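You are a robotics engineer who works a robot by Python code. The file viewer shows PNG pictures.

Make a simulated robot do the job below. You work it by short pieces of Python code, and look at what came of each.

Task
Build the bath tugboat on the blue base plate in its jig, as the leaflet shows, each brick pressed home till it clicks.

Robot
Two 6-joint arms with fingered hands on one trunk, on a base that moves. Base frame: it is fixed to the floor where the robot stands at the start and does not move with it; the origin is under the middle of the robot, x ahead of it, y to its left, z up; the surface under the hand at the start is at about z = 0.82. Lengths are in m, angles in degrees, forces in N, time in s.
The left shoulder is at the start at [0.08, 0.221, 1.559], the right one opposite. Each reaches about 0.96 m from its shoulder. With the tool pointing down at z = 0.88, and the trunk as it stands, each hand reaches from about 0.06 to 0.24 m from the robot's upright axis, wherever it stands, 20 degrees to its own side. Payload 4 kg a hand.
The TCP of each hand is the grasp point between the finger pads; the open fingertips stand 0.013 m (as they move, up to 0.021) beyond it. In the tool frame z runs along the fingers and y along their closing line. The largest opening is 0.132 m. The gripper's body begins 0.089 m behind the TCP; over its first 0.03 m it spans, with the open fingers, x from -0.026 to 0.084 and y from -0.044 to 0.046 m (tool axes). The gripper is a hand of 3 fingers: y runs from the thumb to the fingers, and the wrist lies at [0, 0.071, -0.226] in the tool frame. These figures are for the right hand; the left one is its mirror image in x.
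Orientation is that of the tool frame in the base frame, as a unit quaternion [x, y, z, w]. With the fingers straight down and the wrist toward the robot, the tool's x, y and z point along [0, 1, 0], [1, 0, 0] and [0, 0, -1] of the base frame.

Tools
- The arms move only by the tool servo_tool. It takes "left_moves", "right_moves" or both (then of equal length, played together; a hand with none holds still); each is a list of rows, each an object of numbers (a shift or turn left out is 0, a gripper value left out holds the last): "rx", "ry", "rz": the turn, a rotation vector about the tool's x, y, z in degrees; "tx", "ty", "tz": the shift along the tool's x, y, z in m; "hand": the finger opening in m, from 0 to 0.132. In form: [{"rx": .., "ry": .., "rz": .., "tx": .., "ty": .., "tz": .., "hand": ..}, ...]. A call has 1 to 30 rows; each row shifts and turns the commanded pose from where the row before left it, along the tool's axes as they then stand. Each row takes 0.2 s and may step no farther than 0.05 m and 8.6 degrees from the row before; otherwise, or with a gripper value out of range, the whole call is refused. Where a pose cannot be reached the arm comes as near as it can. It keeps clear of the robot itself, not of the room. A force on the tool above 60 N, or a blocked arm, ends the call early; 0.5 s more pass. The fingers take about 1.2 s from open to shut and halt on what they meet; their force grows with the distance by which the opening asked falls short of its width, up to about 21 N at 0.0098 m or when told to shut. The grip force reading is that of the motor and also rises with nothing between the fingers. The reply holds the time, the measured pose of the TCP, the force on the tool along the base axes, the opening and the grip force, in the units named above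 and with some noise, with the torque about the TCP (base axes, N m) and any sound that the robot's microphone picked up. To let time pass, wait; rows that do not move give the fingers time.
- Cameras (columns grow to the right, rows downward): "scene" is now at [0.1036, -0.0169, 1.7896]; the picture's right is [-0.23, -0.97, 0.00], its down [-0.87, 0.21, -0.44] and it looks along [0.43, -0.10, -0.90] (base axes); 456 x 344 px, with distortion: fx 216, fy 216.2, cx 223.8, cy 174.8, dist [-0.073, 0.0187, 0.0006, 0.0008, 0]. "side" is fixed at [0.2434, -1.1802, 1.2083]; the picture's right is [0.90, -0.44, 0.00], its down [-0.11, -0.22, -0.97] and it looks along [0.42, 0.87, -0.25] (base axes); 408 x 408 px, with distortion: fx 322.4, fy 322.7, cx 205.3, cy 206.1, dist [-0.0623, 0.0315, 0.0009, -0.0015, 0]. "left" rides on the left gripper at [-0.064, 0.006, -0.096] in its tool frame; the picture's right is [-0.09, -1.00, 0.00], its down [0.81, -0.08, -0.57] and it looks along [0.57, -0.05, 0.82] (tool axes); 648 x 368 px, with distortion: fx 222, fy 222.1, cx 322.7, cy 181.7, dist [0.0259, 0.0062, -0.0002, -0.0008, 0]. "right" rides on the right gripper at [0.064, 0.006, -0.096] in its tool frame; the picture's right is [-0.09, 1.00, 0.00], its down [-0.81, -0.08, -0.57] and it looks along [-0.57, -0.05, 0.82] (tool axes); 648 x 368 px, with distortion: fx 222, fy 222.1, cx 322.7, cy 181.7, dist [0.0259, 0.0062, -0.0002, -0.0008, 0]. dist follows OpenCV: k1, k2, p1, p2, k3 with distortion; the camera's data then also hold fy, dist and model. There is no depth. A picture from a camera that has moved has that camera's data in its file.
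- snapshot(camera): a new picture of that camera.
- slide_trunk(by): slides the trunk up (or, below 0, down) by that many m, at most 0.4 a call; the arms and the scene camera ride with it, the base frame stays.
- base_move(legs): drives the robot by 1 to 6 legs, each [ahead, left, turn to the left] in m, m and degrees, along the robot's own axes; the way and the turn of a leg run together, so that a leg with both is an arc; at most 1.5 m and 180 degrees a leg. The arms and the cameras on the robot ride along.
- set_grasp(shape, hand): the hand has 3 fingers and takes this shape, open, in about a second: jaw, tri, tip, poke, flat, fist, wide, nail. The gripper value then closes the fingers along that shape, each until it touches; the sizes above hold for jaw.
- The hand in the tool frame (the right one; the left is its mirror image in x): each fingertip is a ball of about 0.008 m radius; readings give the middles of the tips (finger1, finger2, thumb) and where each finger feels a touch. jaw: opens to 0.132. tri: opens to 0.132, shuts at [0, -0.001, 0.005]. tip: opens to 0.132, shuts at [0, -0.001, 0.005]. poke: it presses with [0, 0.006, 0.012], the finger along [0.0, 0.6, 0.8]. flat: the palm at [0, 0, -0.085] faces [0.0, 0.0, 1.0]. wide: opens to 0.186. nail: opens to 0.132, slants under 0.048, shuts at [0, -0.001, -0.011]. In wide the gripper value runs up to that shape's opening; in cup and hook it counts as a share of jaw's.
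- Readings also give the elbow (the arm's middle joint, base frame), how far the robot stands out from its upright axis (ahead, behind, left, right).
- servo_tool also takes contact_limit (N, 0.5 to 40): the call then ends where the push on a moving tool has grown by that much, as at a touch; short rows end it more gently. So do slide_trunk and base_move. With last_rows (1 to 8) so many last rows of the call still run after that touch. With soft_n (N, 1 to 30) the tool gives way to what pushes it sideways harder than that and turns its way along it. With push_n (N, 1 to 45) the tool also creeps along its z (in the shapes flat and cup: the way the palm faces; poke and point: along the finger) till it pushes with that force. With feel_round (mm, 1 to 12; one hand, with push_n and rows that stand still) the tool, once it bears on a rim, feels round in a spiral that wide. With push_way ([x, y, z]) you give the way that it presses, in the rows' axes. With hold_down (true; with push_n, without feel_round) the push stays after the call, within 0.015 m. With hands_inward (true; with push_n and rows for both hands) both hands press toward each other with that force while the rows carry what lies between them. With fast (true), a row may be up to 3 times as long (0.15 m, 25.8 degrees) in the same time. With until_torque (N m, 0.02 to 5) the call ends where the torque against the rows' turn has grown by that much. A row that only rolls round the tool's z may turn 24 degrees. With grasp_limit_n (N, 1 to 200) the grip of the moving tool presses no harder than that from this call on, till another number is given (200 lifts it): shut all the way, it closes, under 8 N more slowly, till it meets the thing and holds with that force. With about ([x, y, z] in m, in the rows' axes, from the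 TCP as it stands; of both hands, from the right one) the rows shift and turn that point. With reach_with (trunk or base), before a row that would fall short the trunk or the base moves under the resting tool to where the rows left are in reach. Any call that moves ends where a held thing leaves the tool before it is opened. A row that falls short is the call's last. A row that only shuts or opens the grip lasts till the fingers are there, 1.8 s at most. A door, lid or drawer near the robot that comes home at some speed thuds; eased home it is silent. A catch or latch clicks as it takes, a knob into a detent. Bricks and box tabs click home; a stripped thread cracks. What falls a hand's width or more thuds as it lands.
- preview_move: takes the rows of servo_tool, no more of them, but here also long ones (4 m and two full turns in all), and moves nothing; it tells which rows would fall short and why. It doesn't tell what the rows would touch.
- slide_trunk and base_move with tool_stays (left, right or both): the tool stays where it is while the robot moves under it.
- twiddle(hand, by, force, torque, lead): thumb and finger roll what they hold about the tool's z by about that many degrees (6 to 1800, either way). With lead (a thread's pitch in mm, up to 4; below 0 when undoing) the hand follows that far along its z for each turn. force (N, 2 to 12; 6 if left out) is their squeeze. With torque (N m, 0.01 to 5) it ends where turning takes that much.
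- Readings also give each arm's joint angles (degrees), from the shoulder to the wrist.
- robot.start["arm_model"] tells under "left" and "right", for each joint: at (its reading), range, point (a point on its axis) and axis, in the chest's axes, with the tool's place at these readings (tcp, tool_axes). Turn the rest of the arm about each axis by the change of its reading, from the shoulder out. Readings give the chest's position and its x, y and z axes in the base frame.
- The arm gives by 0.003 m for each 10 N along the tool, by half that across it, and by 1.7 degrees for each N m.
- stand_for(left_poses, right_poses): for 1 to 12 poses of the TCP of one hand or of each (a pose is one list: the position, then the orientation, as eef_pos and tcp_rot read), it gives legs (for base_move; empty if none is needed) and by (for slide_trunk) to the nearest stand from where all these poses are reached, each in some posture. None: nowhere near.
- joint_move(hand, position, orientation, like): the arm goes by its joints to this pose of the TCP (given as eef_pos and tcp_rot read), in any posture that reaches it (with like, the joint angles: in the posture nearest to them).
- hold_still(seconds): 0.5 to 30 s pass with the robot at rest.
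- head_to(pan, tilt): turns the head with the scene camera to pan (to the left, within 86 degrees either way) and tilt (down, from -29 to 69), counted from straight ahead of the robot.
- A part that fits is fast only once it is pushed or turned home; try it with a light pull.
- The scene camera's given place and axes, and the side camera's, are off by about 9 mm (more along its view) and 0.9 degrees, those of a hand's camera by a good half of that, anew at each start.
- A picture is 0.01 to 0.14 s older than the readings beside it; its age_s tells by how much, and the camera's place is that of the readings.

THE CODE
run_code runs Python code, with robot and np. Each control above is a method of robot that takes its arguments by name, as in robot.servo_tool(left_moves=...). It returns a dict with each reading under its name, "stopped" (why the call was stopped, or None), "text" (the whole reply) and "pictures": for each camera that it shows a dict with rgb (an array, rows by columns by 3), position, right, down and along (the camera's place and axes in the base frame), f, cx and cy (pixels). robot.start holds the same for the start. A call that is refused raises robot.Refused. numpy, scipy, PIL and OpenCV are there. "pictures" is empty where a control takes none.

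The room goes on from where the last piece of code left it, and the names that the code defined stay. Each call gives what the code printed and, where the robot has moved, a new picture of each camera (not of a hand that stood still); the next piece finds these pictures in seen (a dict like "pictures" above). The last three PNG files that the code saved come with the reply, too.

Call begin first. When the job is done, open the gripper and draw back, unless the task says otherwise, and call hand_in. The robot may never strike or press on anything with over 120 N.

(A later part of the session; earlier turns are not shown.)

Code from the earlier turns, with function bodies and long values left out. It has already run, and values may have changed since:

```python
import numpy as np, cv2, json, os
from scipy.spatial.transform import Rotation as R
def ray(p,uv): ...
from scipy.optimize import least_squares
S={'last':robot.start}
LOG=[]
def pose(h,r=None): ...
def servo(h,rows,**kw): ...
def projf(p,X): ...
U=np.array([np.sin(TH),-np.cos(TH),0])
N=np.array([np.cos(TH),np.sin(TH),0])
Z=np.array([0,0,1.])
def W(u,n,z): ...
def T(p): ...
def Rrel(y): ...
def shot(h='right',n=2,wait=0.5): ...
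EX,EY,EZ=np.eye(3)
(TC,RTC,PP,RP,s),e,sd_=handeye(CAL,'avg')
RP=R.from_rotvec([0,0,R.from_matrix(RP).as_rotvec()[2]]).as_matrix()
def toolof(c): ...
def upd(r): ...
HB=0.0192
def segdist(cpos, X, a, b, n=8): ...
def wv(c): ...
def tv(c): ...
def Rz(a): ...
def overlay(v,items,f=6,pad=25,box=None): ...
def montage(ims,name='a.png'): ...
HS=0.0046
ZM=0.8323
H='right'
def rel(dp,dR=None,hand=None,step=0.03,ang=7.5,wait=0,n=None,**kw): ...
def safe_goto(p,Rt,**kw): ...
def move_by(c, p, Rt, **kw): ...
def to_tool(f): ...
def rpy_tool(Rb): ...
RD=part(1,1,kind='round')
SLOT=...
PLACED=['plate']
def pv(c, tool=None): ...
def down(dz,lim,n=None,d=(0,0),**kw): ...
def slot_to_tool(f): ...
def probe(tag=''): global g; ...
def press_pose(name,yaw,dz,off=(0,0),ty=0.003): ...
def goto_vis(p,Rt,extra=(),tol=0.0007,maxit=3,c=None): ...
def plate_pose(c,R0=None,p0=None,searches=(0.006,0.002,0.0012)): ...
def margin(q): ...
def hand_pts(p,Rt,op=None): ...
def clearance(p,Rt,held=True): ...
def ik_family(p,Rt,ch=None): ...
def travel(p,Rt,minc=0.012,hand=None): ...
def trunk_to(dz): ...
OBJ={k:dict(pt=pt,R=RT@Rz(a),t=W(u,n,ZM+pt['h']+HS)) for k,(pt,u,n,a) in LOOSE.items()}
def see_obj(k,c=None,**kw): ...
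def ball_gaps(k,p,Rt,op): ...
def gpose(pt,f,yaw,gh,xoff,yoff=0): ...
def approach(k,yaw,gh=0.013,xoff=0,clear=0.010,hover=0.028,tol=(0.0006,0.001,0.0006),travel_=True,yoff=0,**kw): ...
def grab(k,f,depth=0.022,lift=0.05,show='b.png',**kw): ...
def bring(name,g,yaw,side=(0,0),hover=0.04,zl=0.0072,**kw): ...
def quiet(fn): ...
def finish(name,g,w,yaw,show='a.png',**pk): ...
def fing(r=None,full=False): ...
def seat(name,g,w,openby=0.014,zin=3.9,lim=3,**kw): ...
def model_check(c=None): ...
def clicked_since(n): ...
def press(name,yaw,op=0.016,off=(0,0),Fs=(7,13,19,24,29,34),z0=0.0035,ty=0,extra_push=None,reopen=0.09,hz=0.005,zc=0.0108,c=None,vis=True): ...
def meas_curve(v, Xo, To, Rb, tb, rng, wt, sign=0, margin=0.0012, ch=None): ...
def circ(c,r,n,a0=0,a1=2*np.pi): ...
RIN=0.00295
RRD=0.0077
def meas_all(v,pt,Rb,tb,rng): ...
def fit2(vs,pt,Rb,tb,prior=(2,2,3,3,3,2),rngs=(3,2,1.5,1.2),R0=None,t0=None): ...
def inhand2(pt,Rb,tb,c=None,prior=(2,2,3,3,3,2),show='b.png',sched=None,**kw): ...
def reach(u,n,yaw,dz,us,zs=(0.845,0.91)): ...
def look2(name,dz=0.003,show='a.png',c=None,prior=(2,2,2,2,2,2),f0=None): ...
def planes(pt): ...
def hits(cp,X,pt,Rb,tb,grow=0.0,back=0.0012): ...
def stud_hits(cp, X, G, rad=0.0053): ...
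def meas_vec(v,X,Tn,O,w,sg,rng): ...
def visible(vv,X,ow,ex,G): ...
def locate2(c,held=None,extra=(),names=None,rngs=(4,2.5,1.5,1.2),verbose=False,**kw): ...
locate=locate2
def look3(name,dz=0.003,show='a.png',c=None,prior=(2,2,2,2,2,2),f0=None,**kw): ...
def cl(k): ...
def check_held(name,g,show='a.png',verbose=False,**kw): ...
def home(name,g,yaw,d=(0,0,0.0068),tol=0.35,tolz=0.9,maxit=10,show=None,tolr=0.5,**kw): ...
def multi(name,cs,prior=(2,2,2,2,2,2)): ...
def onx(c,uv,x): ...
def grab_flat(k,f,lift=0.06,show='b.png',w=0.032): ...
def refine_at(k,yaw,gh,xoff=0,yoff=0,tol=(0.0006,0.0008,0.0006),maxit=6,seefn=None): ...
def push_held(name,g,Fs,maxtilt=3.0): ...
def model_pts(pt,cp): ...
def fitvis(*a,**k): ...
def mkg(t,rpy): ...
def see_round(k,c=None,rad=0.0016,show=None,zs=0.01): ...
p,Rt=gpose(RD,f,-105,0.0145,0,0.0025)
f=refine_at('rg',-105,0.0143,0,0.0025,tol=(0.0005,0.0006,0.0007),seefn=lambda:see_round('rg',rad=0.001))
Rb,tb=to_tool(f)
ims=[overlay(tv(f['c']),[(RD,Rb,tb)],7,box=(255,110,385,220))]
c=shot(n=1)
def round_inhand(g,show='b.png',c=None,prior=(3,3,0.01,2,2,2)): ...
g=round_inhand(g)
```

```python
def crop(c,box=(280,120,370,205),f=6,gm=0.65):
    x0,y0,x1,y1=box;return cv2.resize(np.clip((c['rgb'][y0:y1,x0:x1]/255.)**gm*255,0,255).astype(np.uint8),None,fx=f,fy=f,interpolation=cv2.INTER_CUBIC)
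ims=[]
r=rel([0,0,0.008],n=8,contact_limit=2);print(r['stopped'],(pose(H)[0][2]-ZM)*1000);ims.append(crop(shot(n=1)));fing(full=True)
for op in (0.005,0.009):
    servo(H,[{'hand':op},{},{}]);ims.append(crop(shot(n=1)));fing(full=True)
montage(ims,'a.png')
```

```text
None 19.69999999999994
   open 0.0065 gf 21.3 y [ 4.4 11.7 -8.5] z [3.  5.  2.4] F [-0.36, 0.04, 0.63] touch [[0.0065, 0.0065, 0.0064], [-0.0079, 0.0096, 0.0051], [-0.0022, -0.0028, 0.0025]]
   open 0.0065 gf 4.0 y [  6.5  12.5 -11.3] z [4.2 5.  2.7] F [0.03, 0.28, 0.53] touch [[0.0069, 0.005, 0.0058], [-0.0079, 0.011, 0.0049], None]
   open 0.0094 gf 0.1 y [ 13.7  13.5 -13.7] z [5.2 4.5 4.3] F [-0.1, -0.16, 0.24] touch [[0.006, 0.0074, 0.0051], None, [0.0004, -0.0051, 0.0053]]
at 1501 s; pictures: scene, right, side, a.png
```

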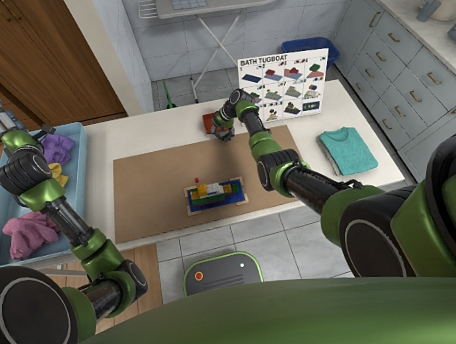

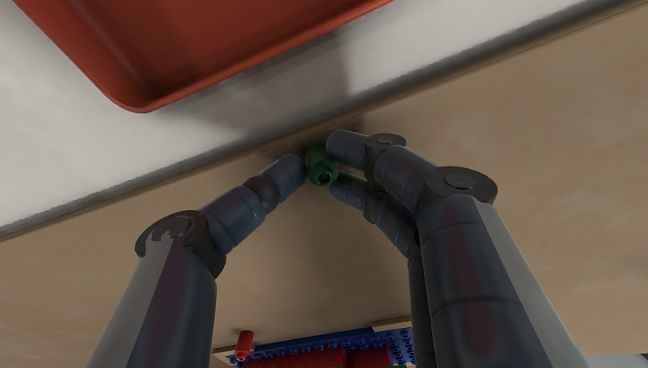

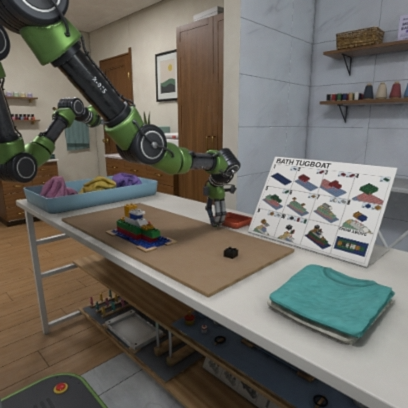

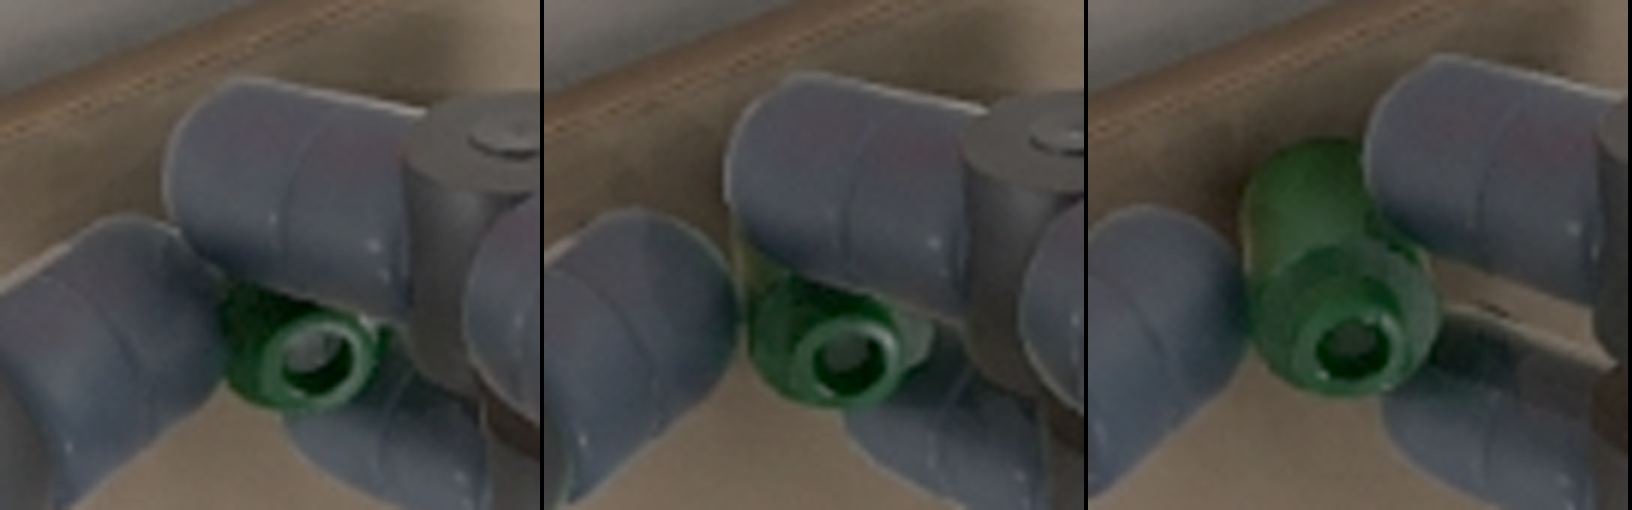

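```python
servo(H,[{'hand':0.014},{'hand':0.022},{}]);fing(full=True)
f=refine_at('rg',-105,0.0143,0,0.0032,tol=(0.0005,0.0006,0.0007),seefn=lambda:see_round('rg',rad=0.001))
Rb,tb=to_tool(f);print(tb*1000);g=dict(R=Rb,t=tb)
servo(H,[{'hand':0.018},{'hand':0.014},{'hand':0.0105},{}]);fing(full=True)
for op in (0.007,0.0035):
    servo(H,[{'hand':op},{},{}],grasp_limit_n=8);fing(full=True);g=round_inhand(g,show=None,prior=(3,3,0.01,1,2,0.5))
rel([0,0,-0.005],n=4);g=round_inhand(g,show=None,prior=(3,3,0.01,1,2,2));fing(full=True)
upd(robot.hold_still(seconds=3));g=round_inhand(g,prior=(3,3,0.01,1,2,2));fing(full=True)
```

```text
open 0.0206 gf 0.1 y [ 18.9  19.3 -20. ] z [5.9 6.1 4.6] F [0.22, -0.06, -0.02] 
  see [0.4125 0.6817 0.8561] ne 68 inl 0.93 re 0.25
  err mm [ 1.39 -2.2   0.53] deg [-0.24  0.47 -0.03] F [0.25, -0.11, 0.26]
  see [0.4124 0.6811 0.8561] ne 67 inl 0.96 re 0.17
  err mm [-0.24 -0.21  0.97] deg [-0.19 -0.1  -0.01] F [0.09, -0.13, -0.49]
  see [0.4131 0.6822 0.8561] ne 67 inl 0.94 re 0.28
  err mm [ 0.13  0.44 -0.72] deg [-0.16 -0.09  0.01] F [-0.02, -0.08, -0.28]
  see [0.4131 0.6822 0.8561] ne 68 inl 0.91 re 0.26
  err mm [ 0.14  0.43 -0.72] deg [-0.16 -0.09  0.01] F [0.29, 0.35, 0.1]
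  see [0.4124 0.6818 0.8561] ne 68 inl 0.91 re 0.26
  err mm [-0.98 -0.14  0.53] deg [-0.22 -0.04 -0.  ] F [0.21, -0.36, -0.1]
  see [0.4124 0.6818 0.8561] ne 67 inl 0.91 re 0.25
  err mm [ 0.26 -0.51 -0.01] deg [-0.23 -0.08 -0.04] F [-0.05, 0.08, -0.13]
[ 0.2656  2.6704 -4.8198]
   open 0.0102 gf 3.1 y [ 11.2   8.9 -10.4] z [3.8 4.4 2.4] F [0.02, 0.03, 0.07] touch [[0.0082, 0.0093, 0.0047], [-0.0063, 0.0079, 0.0035], [0.0008, -0.0021, 0.0035]]
   open 0.0064 gf 2.2 y [ 10.7   8.9 -10.4] z [4.8 4.4 2.8] F [0.05, 0.18, 0.93] touch [[0.0077, 0.0091, 0.0056], [-0.0074, 0.0075, 0.0039], [0.0007, -0.0027, 0.0046]]
  inhand top [ 0.48  2.73 -4.88] bottom [ 0.65  3.9  18.89] tilt [-2.83  0.43] ne 23 inl 0.78 sd [0.78 0.94 0.01 0.37 0.18 0.45]
   open 0.0059 gf 5.7 y [ 9.3  9.4 -9.8] z [4.2 3.9 3. ] F [0.14, -0.07, 0.44] touch [[0.0086, 0.008, 0.0061], [-0.007, 0.0065, 0.0042], [0.001, -0.0026, 0.0043]]
  inhand top [ 0.35  2.89 -4.86] bottom [ 0.87  4.2  18.89] tilt [-3.17  1.24] ne 18 inl 0.72 sd [1.43 1.42 0.01 0.4  0.31 0.47]
  inhand top [ 0.25  3.09 -4.75] bottom [ 0.99  4.05 19.02] tilt [-2.31  1.78] ne 15 inl 0.73 sd [1.27 1.54 0.01 0.79 0.3  1.11]
   open 0.0065 gf 5.9 y [ 9.3  9.4 -9.8] z [4.2 3.9 3. ] F [-0.31, 0.38, -0.08] touch [[0.009, 0.0079, 0.0048], [-0.0071, 0.007, 0.0043], [0.0009, -0.003, 0.0038]]
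  inhand top [ 0.17  3.39 -4.85] bottom [ 0.9   3.88 18.93] tilt [-1.18  1.76] ne 14 inl 0.86 sd [1.13 1.38 0.01 0.8  0.31 1.12]
   open 0.0065 gf 5.8 y [ 9.3  9.4 -9.8] z [4.2 3.9 3. ] F [-0.16, 0.15, 0.62] touch [[0.0076, 0.0076, 0.0058], [-0.0067, 0.0065, 0.0042], [0.0018, -0.0027, 0.0034]]
at 1519 s; pictures: scene, right, side, b.png
```

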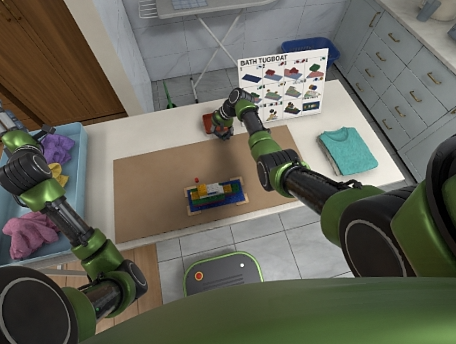

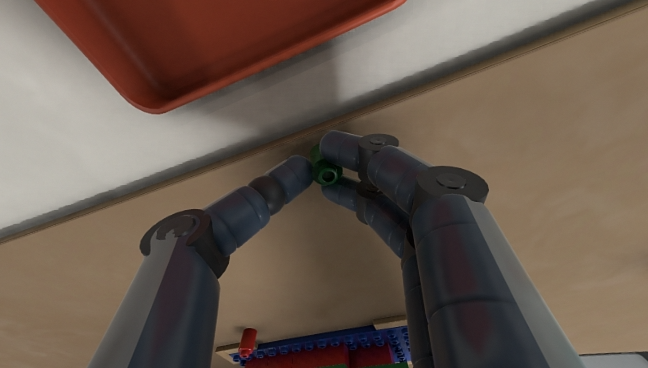

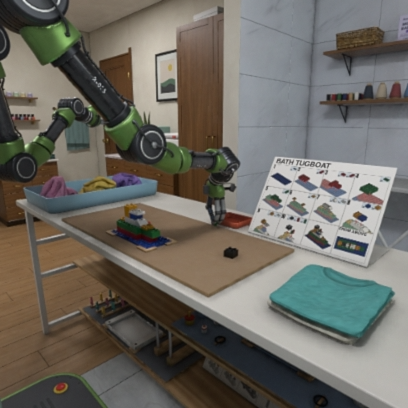

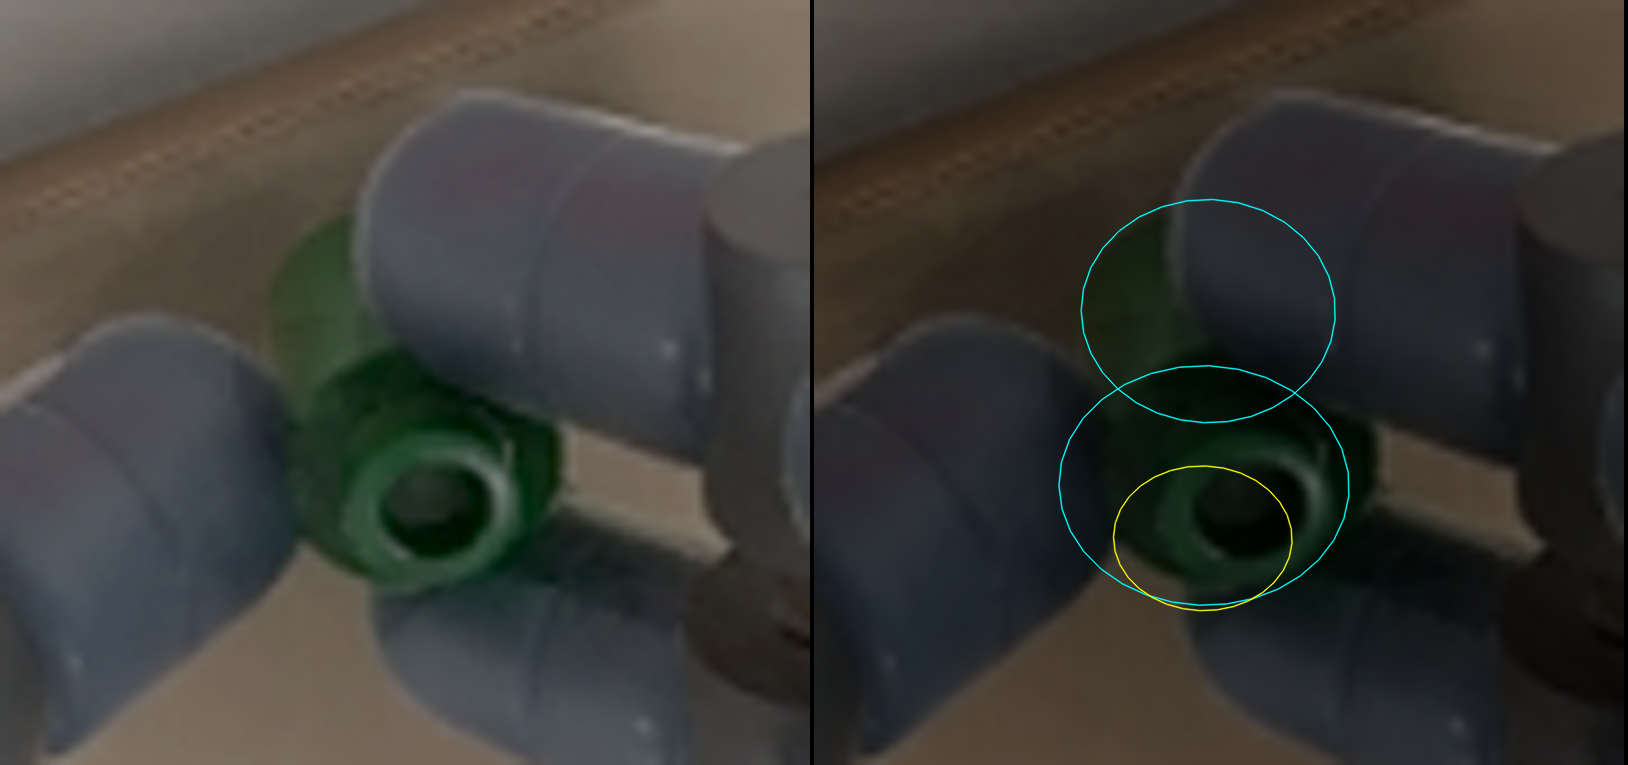

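```python
def onzt(v,uv,z):
    d=np.ravel(ray(v,uv));return v['position']+d*(z-v['position'][2])/d[2]
def axisR(top,bot):
    z=top-bot;z/=np.linalg.norm(z);x=np.array([1.,0,0]);x-=z*(x@z);x/=np.linalg.norm(x);return np.c_[x,np.cross(z,x),z]
def tip_occ(v,Xt,margin=0.0003):
    occ=np.zeros(len(Xt),bool)
    for t,x0,dr,r1 in zip(v['tips'],(0.012,-0.012,0),([0,0.87,-0.49],[0,0.87,-0.49],[0,-0.55,-0.83]),(0.0088,0.0088,0.0085)):
        t=np.array([x0,t[1],t[2]]);dr=np.array(dr);occ|=segdist(TC,Xt,t,t+dr*0.002,2)<0.008+margin;occ|=segdist(TC,Xt,t+dr*0.005,t+dr*0.03,12)<r1+margin
    return occ
def round_pts(cp):
    X=[];Tn=[];O=[];w=[];sg=[]
    def add(x,t,o,wt,s): X.append(x);Tn.append(t);O.append(o);w.append(np.full(len(x),wt));sg.append(np.full(len(x),s))
    x,(t,o)=circ(np.zeros(3),RIN,24);add(x,t,o,0.6,1)
    a=np.arctan2(cp[1],cp[0]);D=np.hypot(cp[0],cp[1]);b=np.arccos(min(0.999,RRD/D))
    x,(t,o)=circ(np.array([0,0,-HS-HB+0.0002]),RRD,24,a-b,a+b);add(x,t,o,0.7,0)
    x,(t,o)=circ(np.array([0,0,-HS-0.0001]),RRD,26,a+b,a-b+2*np.pi);ok=segdist(cp,x,np.zeros(3),np.array([0,0,-0.002]),2)>0.0053;add(x[ok],t[ok],o[ok],0.6,0)
    for s in (1,-1):
        e=np.array([np.cos(a+s*b),np.sin(a+s*b),0]);x=e*RRD+np.linspace(-HS-0.001,-HS-HB+0.001,10)[:,None]*EZ;add(x,x+EZ*0.0005,x+e*0.0002,0.6,0)
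    return [np.concatenate(a) for a in (X,Tn,O,w,sg)]
def gview(c):
    v=tv(c);v['rgb']=np.clip((c['rgb']/255.)**0.6*330,0,400).astype(np.float32);return v
def fit_round(c,Rb,tb,ztop,sz=0.4,rngs=(2.2,1.5,1.2,1.2),occ=None,stilt=6):
    v=gview(c);R0,t0=Rb.copy(),tb.copy();x=np.zeros(5)
    un=lambda x:(R.from_rotvec(np.radians([x[0],x[1],0])).as_matrix()@R0,t0+x[2:]/1000)
    for rng in rngs:
        Rb,tb=un(x);m=round_pts(Rb.T@(TC-tb));A=[q@Rb.T+tb for q in m[:3]]+m[3:];ok=~tip_occ(v,A[0])
        if occ: ok&=~occ(A[0])
        n0=ok.sum();X,uv,nr,w0,_=meas_vec(v,*[a[ok] for a in A],rng);Xl=(X-tb)@Rb
        def f(x):
            Rb,tb=un(x);return ((projf(v,Xl@Rb.T+tb)-uv)*nr).sum(1)
        w=w0
        for it in range(4):
            s=least_squares(lambda x:np.r_[f(x)*w/0.3,x[:2]/stilt,x[2:4]/4,((t0[2]-ztop)*1000+x[4])/sz],x,max_nfev=5);x=s.x;w=w0/np.sqrt(1+(f(x)/(0.35 if it else 1.0))**2)
    Rb,tb=un(x);e=f(x);return dict(R=Rb,t=tb,c=c,ne=len(e),n0=n0,inl=(np.abs(e)<0.6).mean(),sc=(np.exp(-(e/0.5)**2)*w0).sum(),uv=uv,e=e,sd=np.sqrt(np.diag(np.linalg.pinv(s.jac.T@s.jac))))
def round_inhand(g,show='b.png',c=None,ztop=None,sz=0.4,search=0.0,occ=None,**kw):
    c=c or shot(n=3);ztop=g['t'][2] if ztop is None else ztop;best=None;bot=g['t']-g['R'][:,2]*(HS+HB)
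    for a in ((-1,0,1) if search else (0,)):
        for b in ((-1,0,1) if search else (0,)):
            d=np.array([a,b,0])*search
            try: f=fit_round(c,axisR(g['t']+d,bot+d*0.3),g['t']+d,ztop,sz,occ=occ,**kw)
            except Exception as ex: continue
            if best is None or f['sc']>best['sc']: best=f
    g=best;bot=g['t']-g['R'][:,2]*(HS+HB)
    print('  inhand top',(g['t']*1000).round(2),'bottom',(bot*1000).round(2),'tilt',rpy_tool(g['R'])[:2],'ne',g['ne'],g['n0'],'inl',round(g['inl'],2),'sd',g['sd'].round(2))
    if show:
        box=(280,120,370,205);im=overlay(dict(tv(c),rgb=np.clip((c['rgb']/255.)**0.65*255,0,255).astype(np.uint8)),[(RD,g['R'],g['t'])],9,box=box)
        for q,e in zip(g['uv'],g['e']): cv2.circle(im,tuple((((q-box[:2]+0.5)*9-0.5)).round().astype(int).tolist()),3,(255,255,255) if abs(e)<0.6 else (255,0,255),-1)
        montage([crop(c,box,9),im],show)
    return g
c=g['c'];v=tv(c);top=onzt(v,(327.6,175.6),-0.0046);bot=onzt(v,(323.2,154.5),0.019);print(top*1000,bot*1000)
g=round_inhand(dict(R=axisR(top,bot),t=top),c=c,ztop=-0.0047,sz=3,show=None)
g=round_inhand(dict(R=axisR(top,bot),t=top),c=c,ztop=-0.0047,search=0.001)
```

```text
[ 1.987   5.8795 -4.6   ] [ 0.8995  3.8197 19.    ]
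  inhand top [ 0.65  5.95 -2.89] bottom [ 0.01  3.56 20.78] tilt [ 5.77 -1.53] ne 45 47 inl 0.8 sd [0.49 0.73 0.62 0.08 0.94]
  inhand top [ 1.66  5.97 -4.54] bottom [ 0.73  3.69 19.13] tilt [ 5.5  -2.23] ne 48 51 inl 0.81 sd [0.45 0.64 0.27 0.08 0.37]
at 1519 s; pictures: b.png
```

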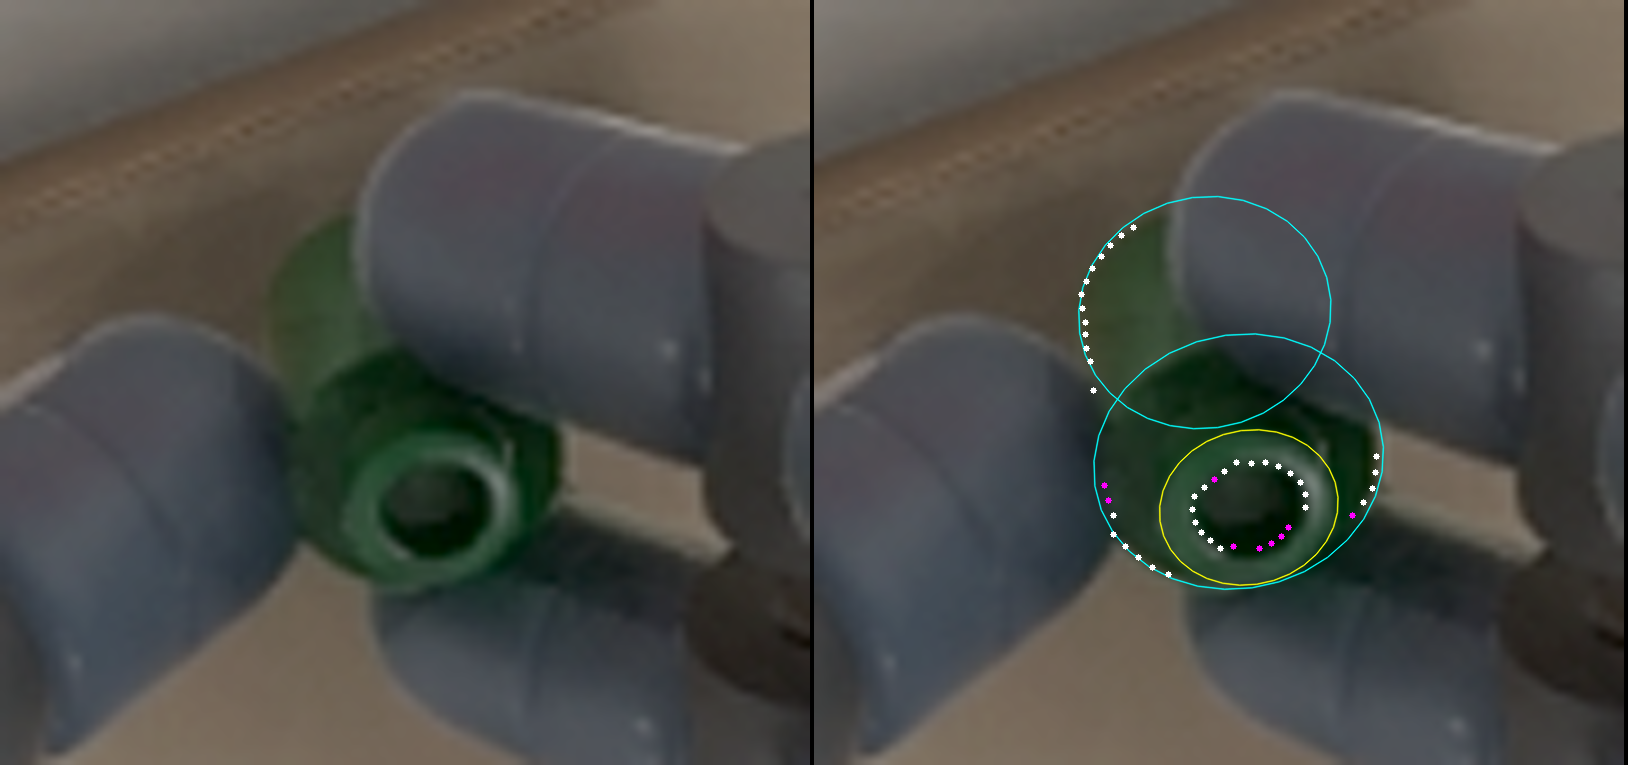

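```python
ZT=-0.0047
rel([0,0,-0.03],step=0.008);g=round_inhand(g,ztop=ZT,show=None);fing()
safe_goto(W(0.37,0.56,0.92),Rrel(-100),step=0.015);g=round_inhand(g,ztop=ZT,show=None);fing()
safe_goto(W(0.35,0.50,0.985),Rrel(-90),step=0.015);trunk_to(0.02);g=round_inhand(g,ztop=ZT);fing();OBJ.pop('rg')
def round_tool(name,g,yaw,d=(0,0,0)):
    # tool pose that stands the held round upright with its bottom centre at the slot + d
    s=SLOT[name];Rt=Rrel(yaw);a=Rt@g['R'][:,2];b=RP[:,2];k=np.cross(a,b);Rt=R.from_rotvec(k/max(np.linalg.norm(k),1e-9)*np.arcsin(np.linalg.norm(k))).as_matrix()@Rt
    return PP+RP@(s['t']+np.array(d))-Rt@g['t'],Rt
for y in (-61,-70,-119):
    p,Rt=round_tool('RG',g,y,(0,0,0.004));q,e=ik_family(p,Rt);print(y,q.round(),round(e,2),margin(q))
```

```text
inhand top [ 1.36  6.01 -4.49] bottom [ 0.62  3.56 19.17] tilt [ 5.9  -1.78] ne 42 50 inl 0.71 sd [0.47 0.65 0.27 0.11 0.37]
   open 0.0065 gf 5.9 y [ 9.3  9.4 -9.8] z [4.2 3.9 3. ] F [0.46, 0.28, -0.2] touch
  inhand top [ 1.59  6.01 -4.56] bottom [ 0.52  3.43 19.08] tilt [ 6.22 -2.58] ne 43 50 inl 0.74 sd [0.44 0.68 0.28 0.09 0.36]
   open 0.0065 gf 6.2 y [ 9.3  9.4 -9.8] z [4.2 3.9 3. ] F [0.27, 0.09, 0.2] touch
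  trunk [0.0873, -0.2537, 1.5746] None [0.3512 0.4986 0.9837]
  inhand top [ 1.17  6.64 -4.41] bottom [ 0.52  3.03 19.1 ] tilt [ 8.72 -1.56] ne 44 50 inl 0.89 sd [0.4  0.61 0.27 0.08 0.37]
   open 0.0065 gf 6.6 y [ 9.3  9.4 -9.8] z [4.2 3.9 3. ] F [-0.05, -0.01, -0.22] touch
-61 [-24.  -2.   0.  95.  31. -94.  86.] 0.0 21.13594770208003
-70 [-24.  -3.   0.  96.  31. -89.  94.] 0.0 25.851671812440543
-119 [-27.  -6.   0.  98.  18. -67. 142.] 0.0 30.068683063284993
at 1528 s; pictures: scene, right, left, side, b.png
```

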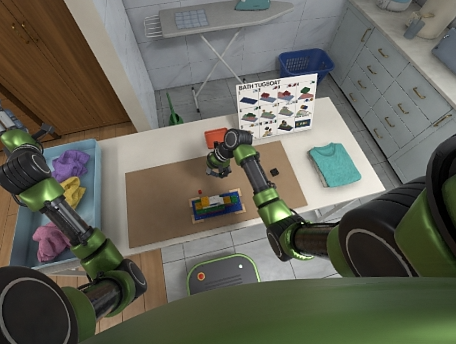

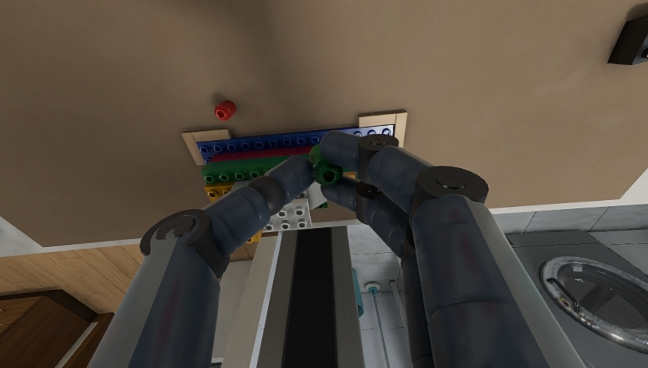

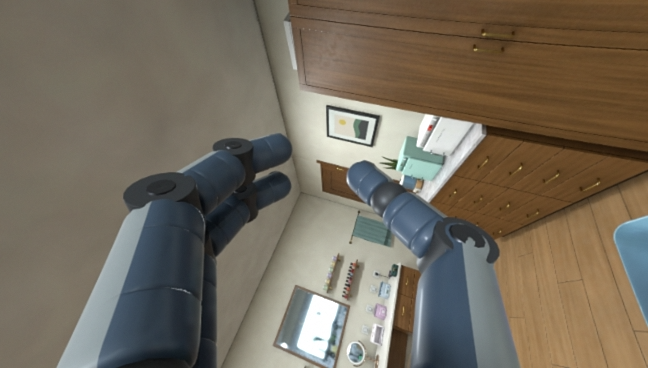

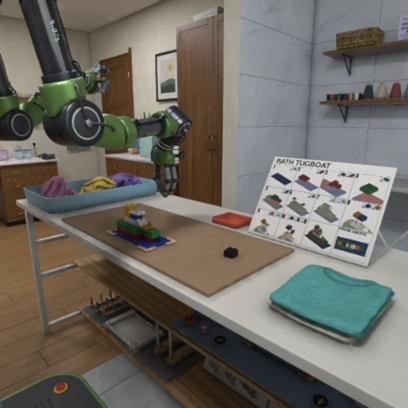

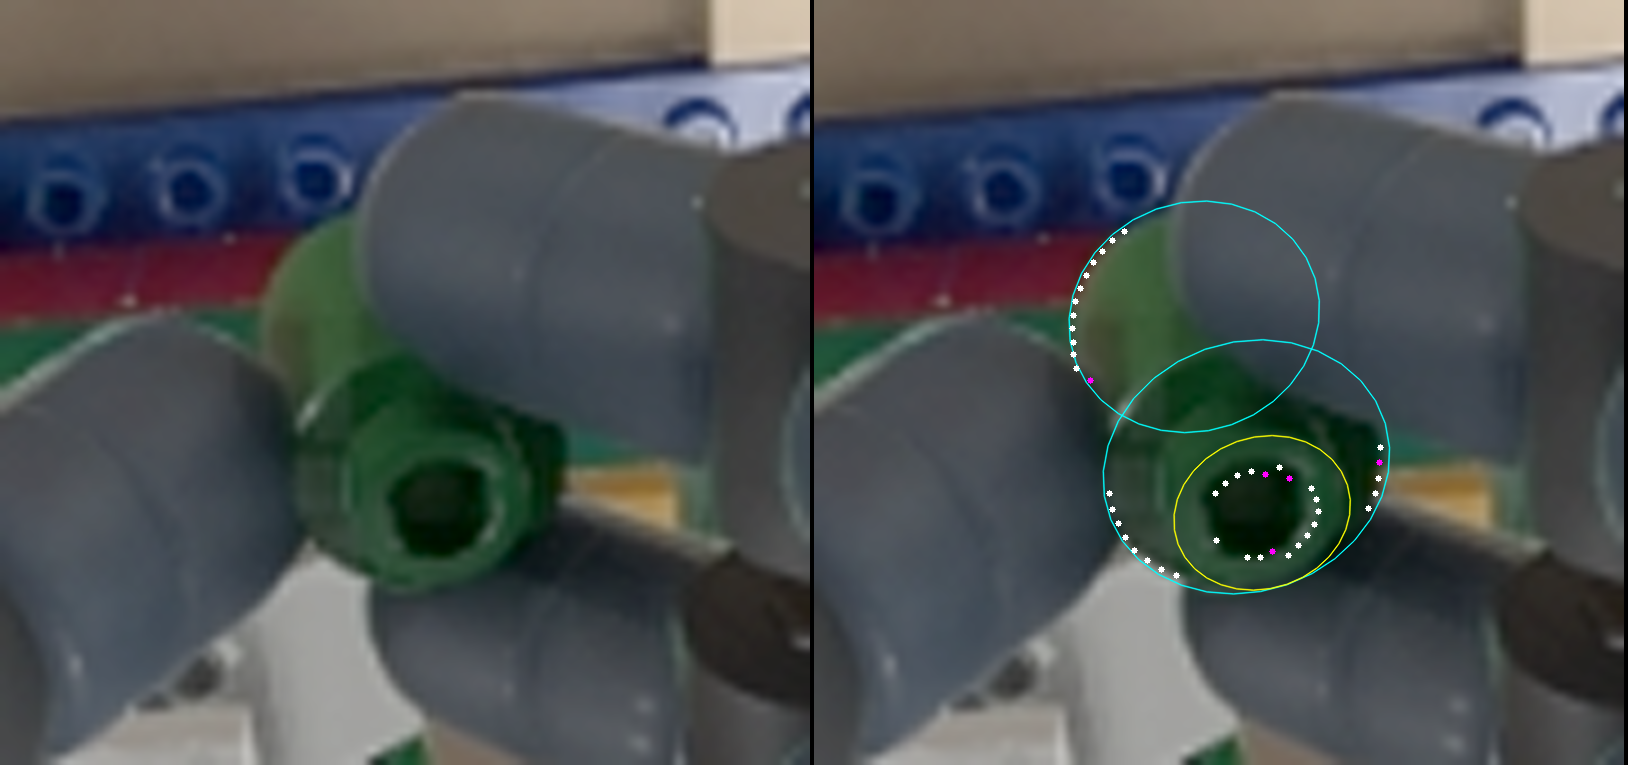

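```python
def check_round(name,g,show='a.png',sz=0.4,search=0,**kw):
    c=shot(n=3)
    if locate(c,(RD,g['R'],g['t'])) is None: raise Exception('no location')
    p_,R_=pv(c)['tool'];cp=p_+R_@TC
    def occ(Xt):
        X=Xt@R_.T+p_;o=np.zeros(len(X),bool)
        for n in PLACED[-5:]: o|=hits(cp,X,SLOT[n]['pt'],SLOT[n]['R'],SLOT[n]['t'],0.0005,0.002)
        return o
    import io,contextlib
    with contextlib.redirect_stdout(io.StringIO()): g=round_inhand(g,show=None,c=c,ztop=ZT,sz=sz,search=search,occ=occ,**kw)
    Rb,tb=R_@g['R'],p_+R_@g['t'];s=SLOT[name];d=(tb-Rb[:,2]*(HS+HB)-(s['t']-EZ*(HS+HB)))*1000;rv=np.degrees(np.array([-Rb[1,2],Rb[0,2],0]));g['err']=(d,rv);bot=g['t']-g['R'][:,2]*(HS+HB)
    print('  ',name,'off mm',d.round(2),'deg',rv[:2].round(1),'| top',(g['t']*1000).round(1),'bot',(bot*1000).round(1),'tilt',rpy_tool(g['R'])[:2].round(1),'ne',g['ne'],'inl',round(g['inl'],2),'nloc',len(c['loc'][0]),'F',S['last']['right_mean force'],'gf',S['last']['right_grip_force'])
    if show:
        v=dict(pv(c),rgb=np.clip((c['rgb']/255.)**0.75*255,0,255).astype(np.uint8));box=(265,105,385,215);im=overlay(v,[(RD,Rb,tb)],7,box=box)
        cir=circ(s['t']-EZ*HB,0.0047,32)[0];cv2.polylines(im,[(((projf(v,cir)-box[:2]+0.5)*7-0.5)*16).astype(np.int32)],True,(255,0,255),1,cv2.LINE_AA,4)
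        montage([crop(c,box,7,0.75),im],show)
    return g
p,Rt=round_tool('RG',g,-61,(0,0,0.030));print(T(p),clearance(p,Rt));safe_goto(p,Rt,step=0.012,ang=4)
g=check_round('RG',g,show=None)
r=move_by(g['c'],*round_tool('RG',g,-61,(0,0,0.011)),contact_limit=2,step=0.006);print(r['stopped'])
g=check_round('RG',g)
```

```text
[0.3065 0.4026 0.9701] 0.003955690429199507
   RG off mm [ 0.74 -0.14 29.42] deg [1.1 0.4] | top [ 0.9  6.8 -4.6] bot [ 0.7  3.4 18.9] tilt [ 8.2 -0.4] ne 40 inl 0.78 nloc 1526 F [-0.18, -0.07, -0.31] gf 6.2
None
   RG off mm [ 0.93  0.24 11.48] deg [-1.  -3.1] | top [ 2.   6.2 -4.7] bot [ 0.7  3.7 18.9] tilt [ 6.2 -3.1] ne 40 inl 0.72 nloc 1582 F [0.23, -0.15, 0.15] gf 6.5
at 1533 s; pictures: scene, right, side, a.png
```

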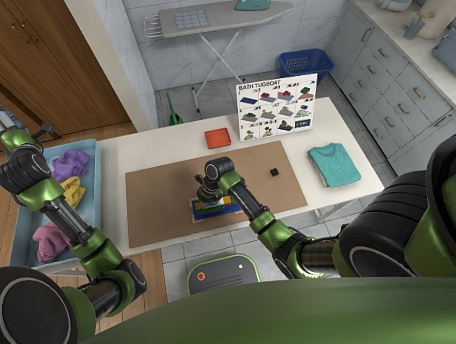

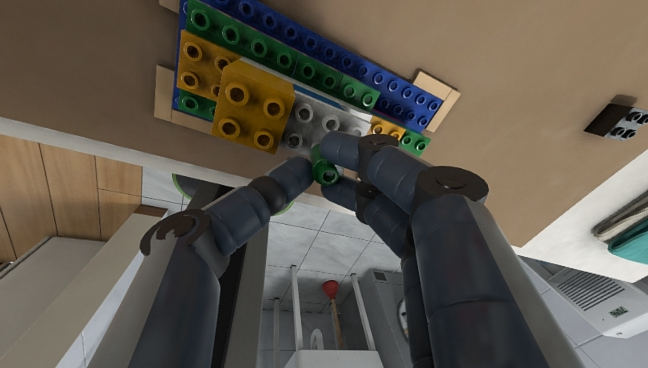

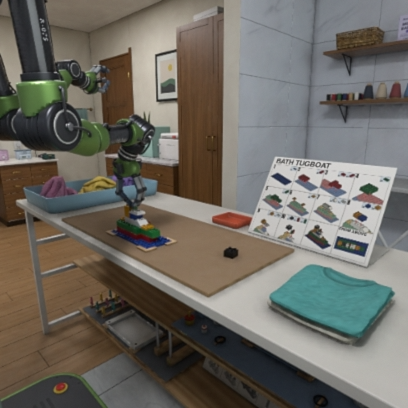

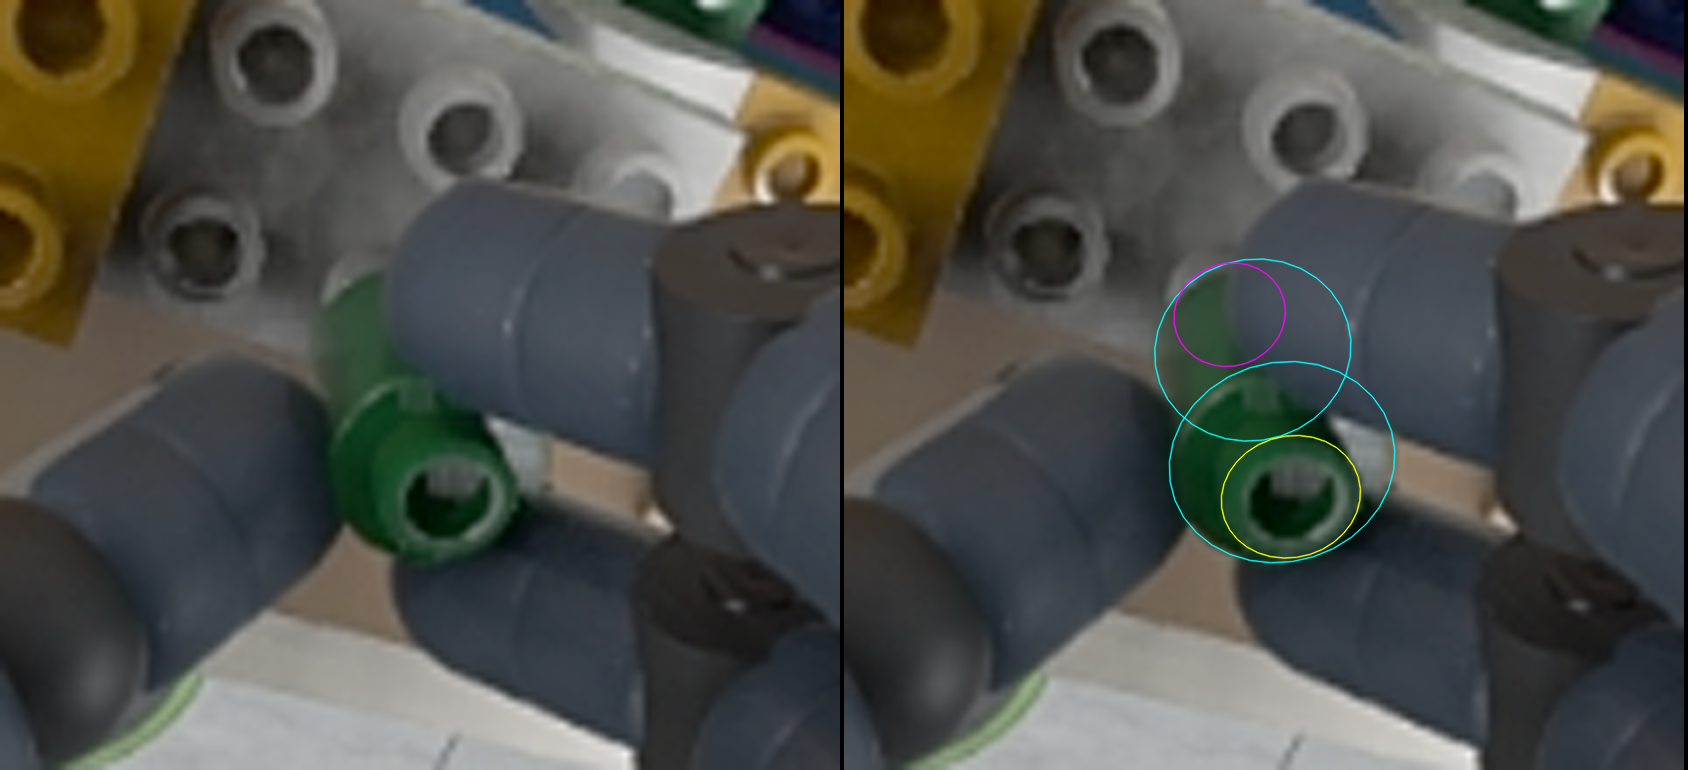

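```python
top=np.array([1.4,6.4,-4.6])/1000;bot=np.array([0.6,3.45,19.0])/1000;G0=dict(R=axisR(top,bot),t=top);print(rpy_tool(G0['R']))
def where(name,G,show=None,fit=True):
    g=check_round(name,dict(G),show=show) if fit else None
    if g is None:
        c=shot(n=2)
        if locate(c,(RD,G['R'],G['t'])) is None: raise Exception('no location')
    else: c=g['c']
    p_,R_=pv(c)['tool'];Rb,tb=R_@G['R'],p_+R_@G['t'];s=SLOT[name]
    d=(tb-Rb[:,2]*(HS+HB)-(s['t']-EZ*(HS+HB)))*1000;rv=np.degrees(np.array([-Rb[1,2],Rb[0,2],0]))
    print('     rigid: off',d.round(2),'deg',rv[:2].round(1),'F',S['last']['right_mean force']);return dict(G,c=c,err=(d,rv),fit=g)
def home_round(name,G,yaw,d,tol=0.3,tolz=0.7,tolr=0.7,maxit=9,w=None):
    w=w or where(name,G,fit=False)
    for it in range(maxit):
        e,rv=w['err'];e=e-np.array(d)*1000
        if np.abs(e[:2]).max()<tol and abs(e[2])<tolz and np.abs(rv).max()<tolr: break
        p,Rt=round_tool(name,G,yaw,d)
        if np.abs(rv).max()<tolr:
            p0,R0=toolof(w['c']);p,Rt=p0-RP@(e*np.where(np.abs(e)<1.3,0.6,0.9))/1000,R0
        r=move_by(w['c'],p,Rt,contact_limit=2,step=0.005)
        if r['stopped']: print('   touch',r['right_force'])
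        w=where(name,G,fit=False)
    return w
w=home_round('RG',G0,-61,(0,0,0.0063))
d,rv=w['err'];down(d[2]/1000-0.0032,1.5,d=-d[:2]/1000*0.5);w=where('RG',G0,show='a.png');fing()
```

```text
[ 7.12 -1.93 -0.24]
     rigid: off [ 0.78  0.01 11.38] deg [-0.4 -1.7] F [0.11, 0.22, -0.5]
     rigid: off [ 0.51 -0.35  6.15] deg [-0.2 -0.2] F [-0.1, 0.1, -0.55]
     rigid: off [-0.35 -0.32  6.66] deg [-0.2 -0.2] F [0.42, 0.07, -0.21]
     rigid: off [0.03 0.48 6.07] deg [-0.2 -0.2] F [0.0, 0.1, -0.32]
     rigid: off [0.21 0.24 6.59] deg [-0.2 -0.2] F [0.12, 0.15, 0.12]
  down 0.003394663944827092 F [0.2, -1.4, 0.5] z 0.9436 free
   RG off mm [0.19 1.5  4.  ] deg [ 2.4 -2.9] | top [ 2.2  6.  -4.8] bot [ 1.7  4.6 18.9] tilt [ 3.5 -1. ] ne 46 inl 0.72 nloc 1515 F [0.16, -0.48, 0.85] gf 6.9
     rigid: off [-0.2  -0.02  3.76] deg [-0.2 -0.2] F [0.16, -0.48, 0.85]
   open 0.0065 gf 6.9 y [ 9.3  9.4 -9.8] z [4.2 3.9 3. ] F [0.16, -0.48, 0.85] touch
at 1540 s; pictures: scene, right, side, a.png
```

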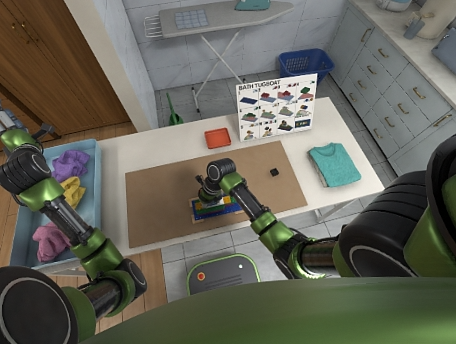

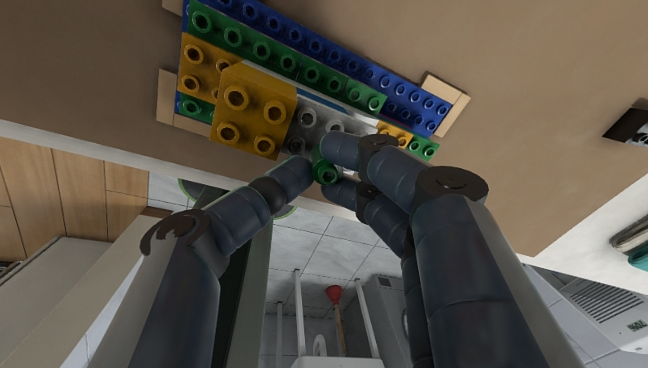

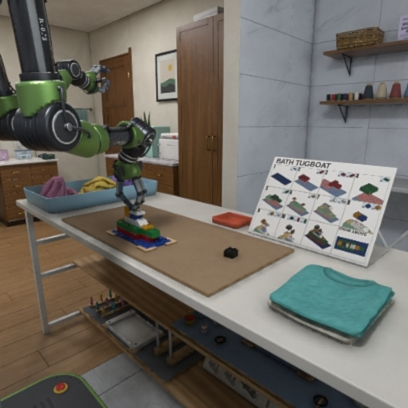

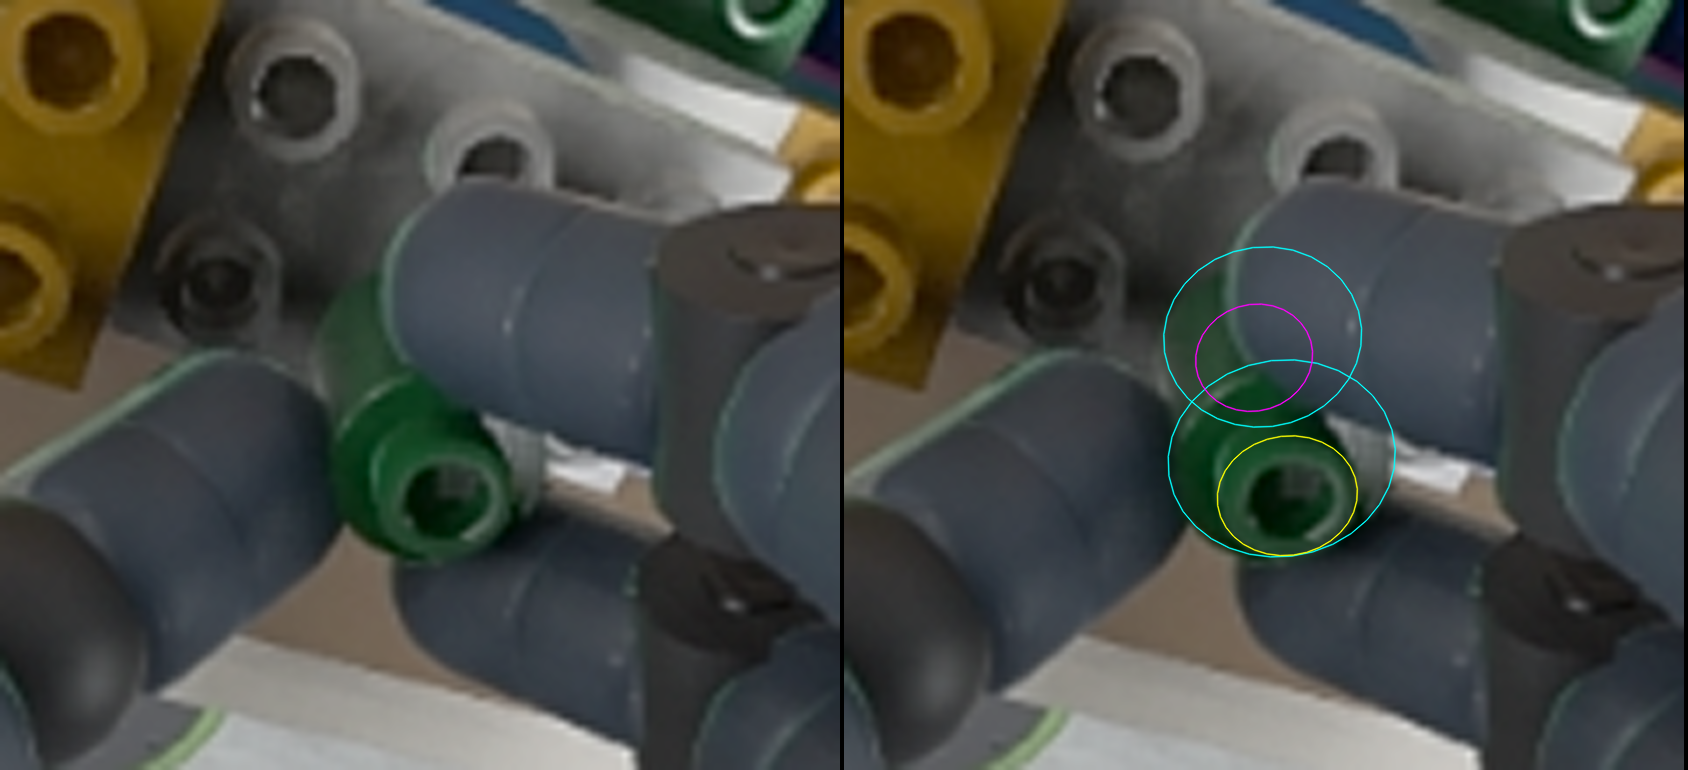

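```python
def push_round(name,G,Fs):
    n0=len(LOG);lat=np.array(S['last']['right_mean force'][:2]);ims=[]
    for F in Fs:
        d=lat*0.00015*(np.linalg.norm(lat)>0.7);Rt=pose(H)[1];t=Rt.T@np.array([d[0],d[1],0])/4
        r=servo(H,[{'tx':float(t[0]),'ty':float(t[1])}]*4+[{}]*3,push_n=F,push_way=[float(x) for x in Rt.T@(-RP[:,2])]);Fm=np.array(r.get('right_mean force',r['right_force']));lat=Fm[:2]
        print('  push',F,r.get('heard',''),'F',Fm,r['stopped'] or '');fing()
        w=where(name,G,fit=False);ims.append(crop(w['c'],(280,120,370,205),5,0.7))
        if clicked_since(n0) or r['stopped'] or w['err'][0][2]<-0.5: break
    montage(ims,'b.png');return w,clicked_since(n0)
w,ok=push_round('RG',G0,(2.5,4,6))
```

```text
push 2.5  F [ 0.17 -0.53  2.  ] 
   open 0.0066 gf 6.2 y [ 9.3  9.4 -9.8] z [4.2 3.9 3. ] F [0.17, -0.53, 2.0] touch
     rigid: off [-0.13 -0.17  2.98] deg [-0.1 -0.2] F [0.54, 0.04, 2.44]
  push 4  F [-0.23 -0.5   3.5 ] 
   open 0.0066 gf 6.2 y [ 9.3  9.4 -9.8] z [4.2 3.9 3. ] F [-0.23, -0.5, 3.5] touch
     rigid: off [-0.29  0.01  2.46] deg [-0.2 -0.3] F [-0.45, -1.37, 4.13]
  push 6  F [ 0.03 -1.05  4.11] 
   open 0.0066 gf 6.1 y [ 9.3  9.4 -9.8] z [4.2 3.9 3. ] F [0.03, -1.05, 4.11] touch
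     rigid: off [-0.14 -0.06  0.5 ] deg [-0.1 -0.2] F [-0.16, -0.61, 3.98]
at 1546 s; pictures: scene, right, side, b.png
```

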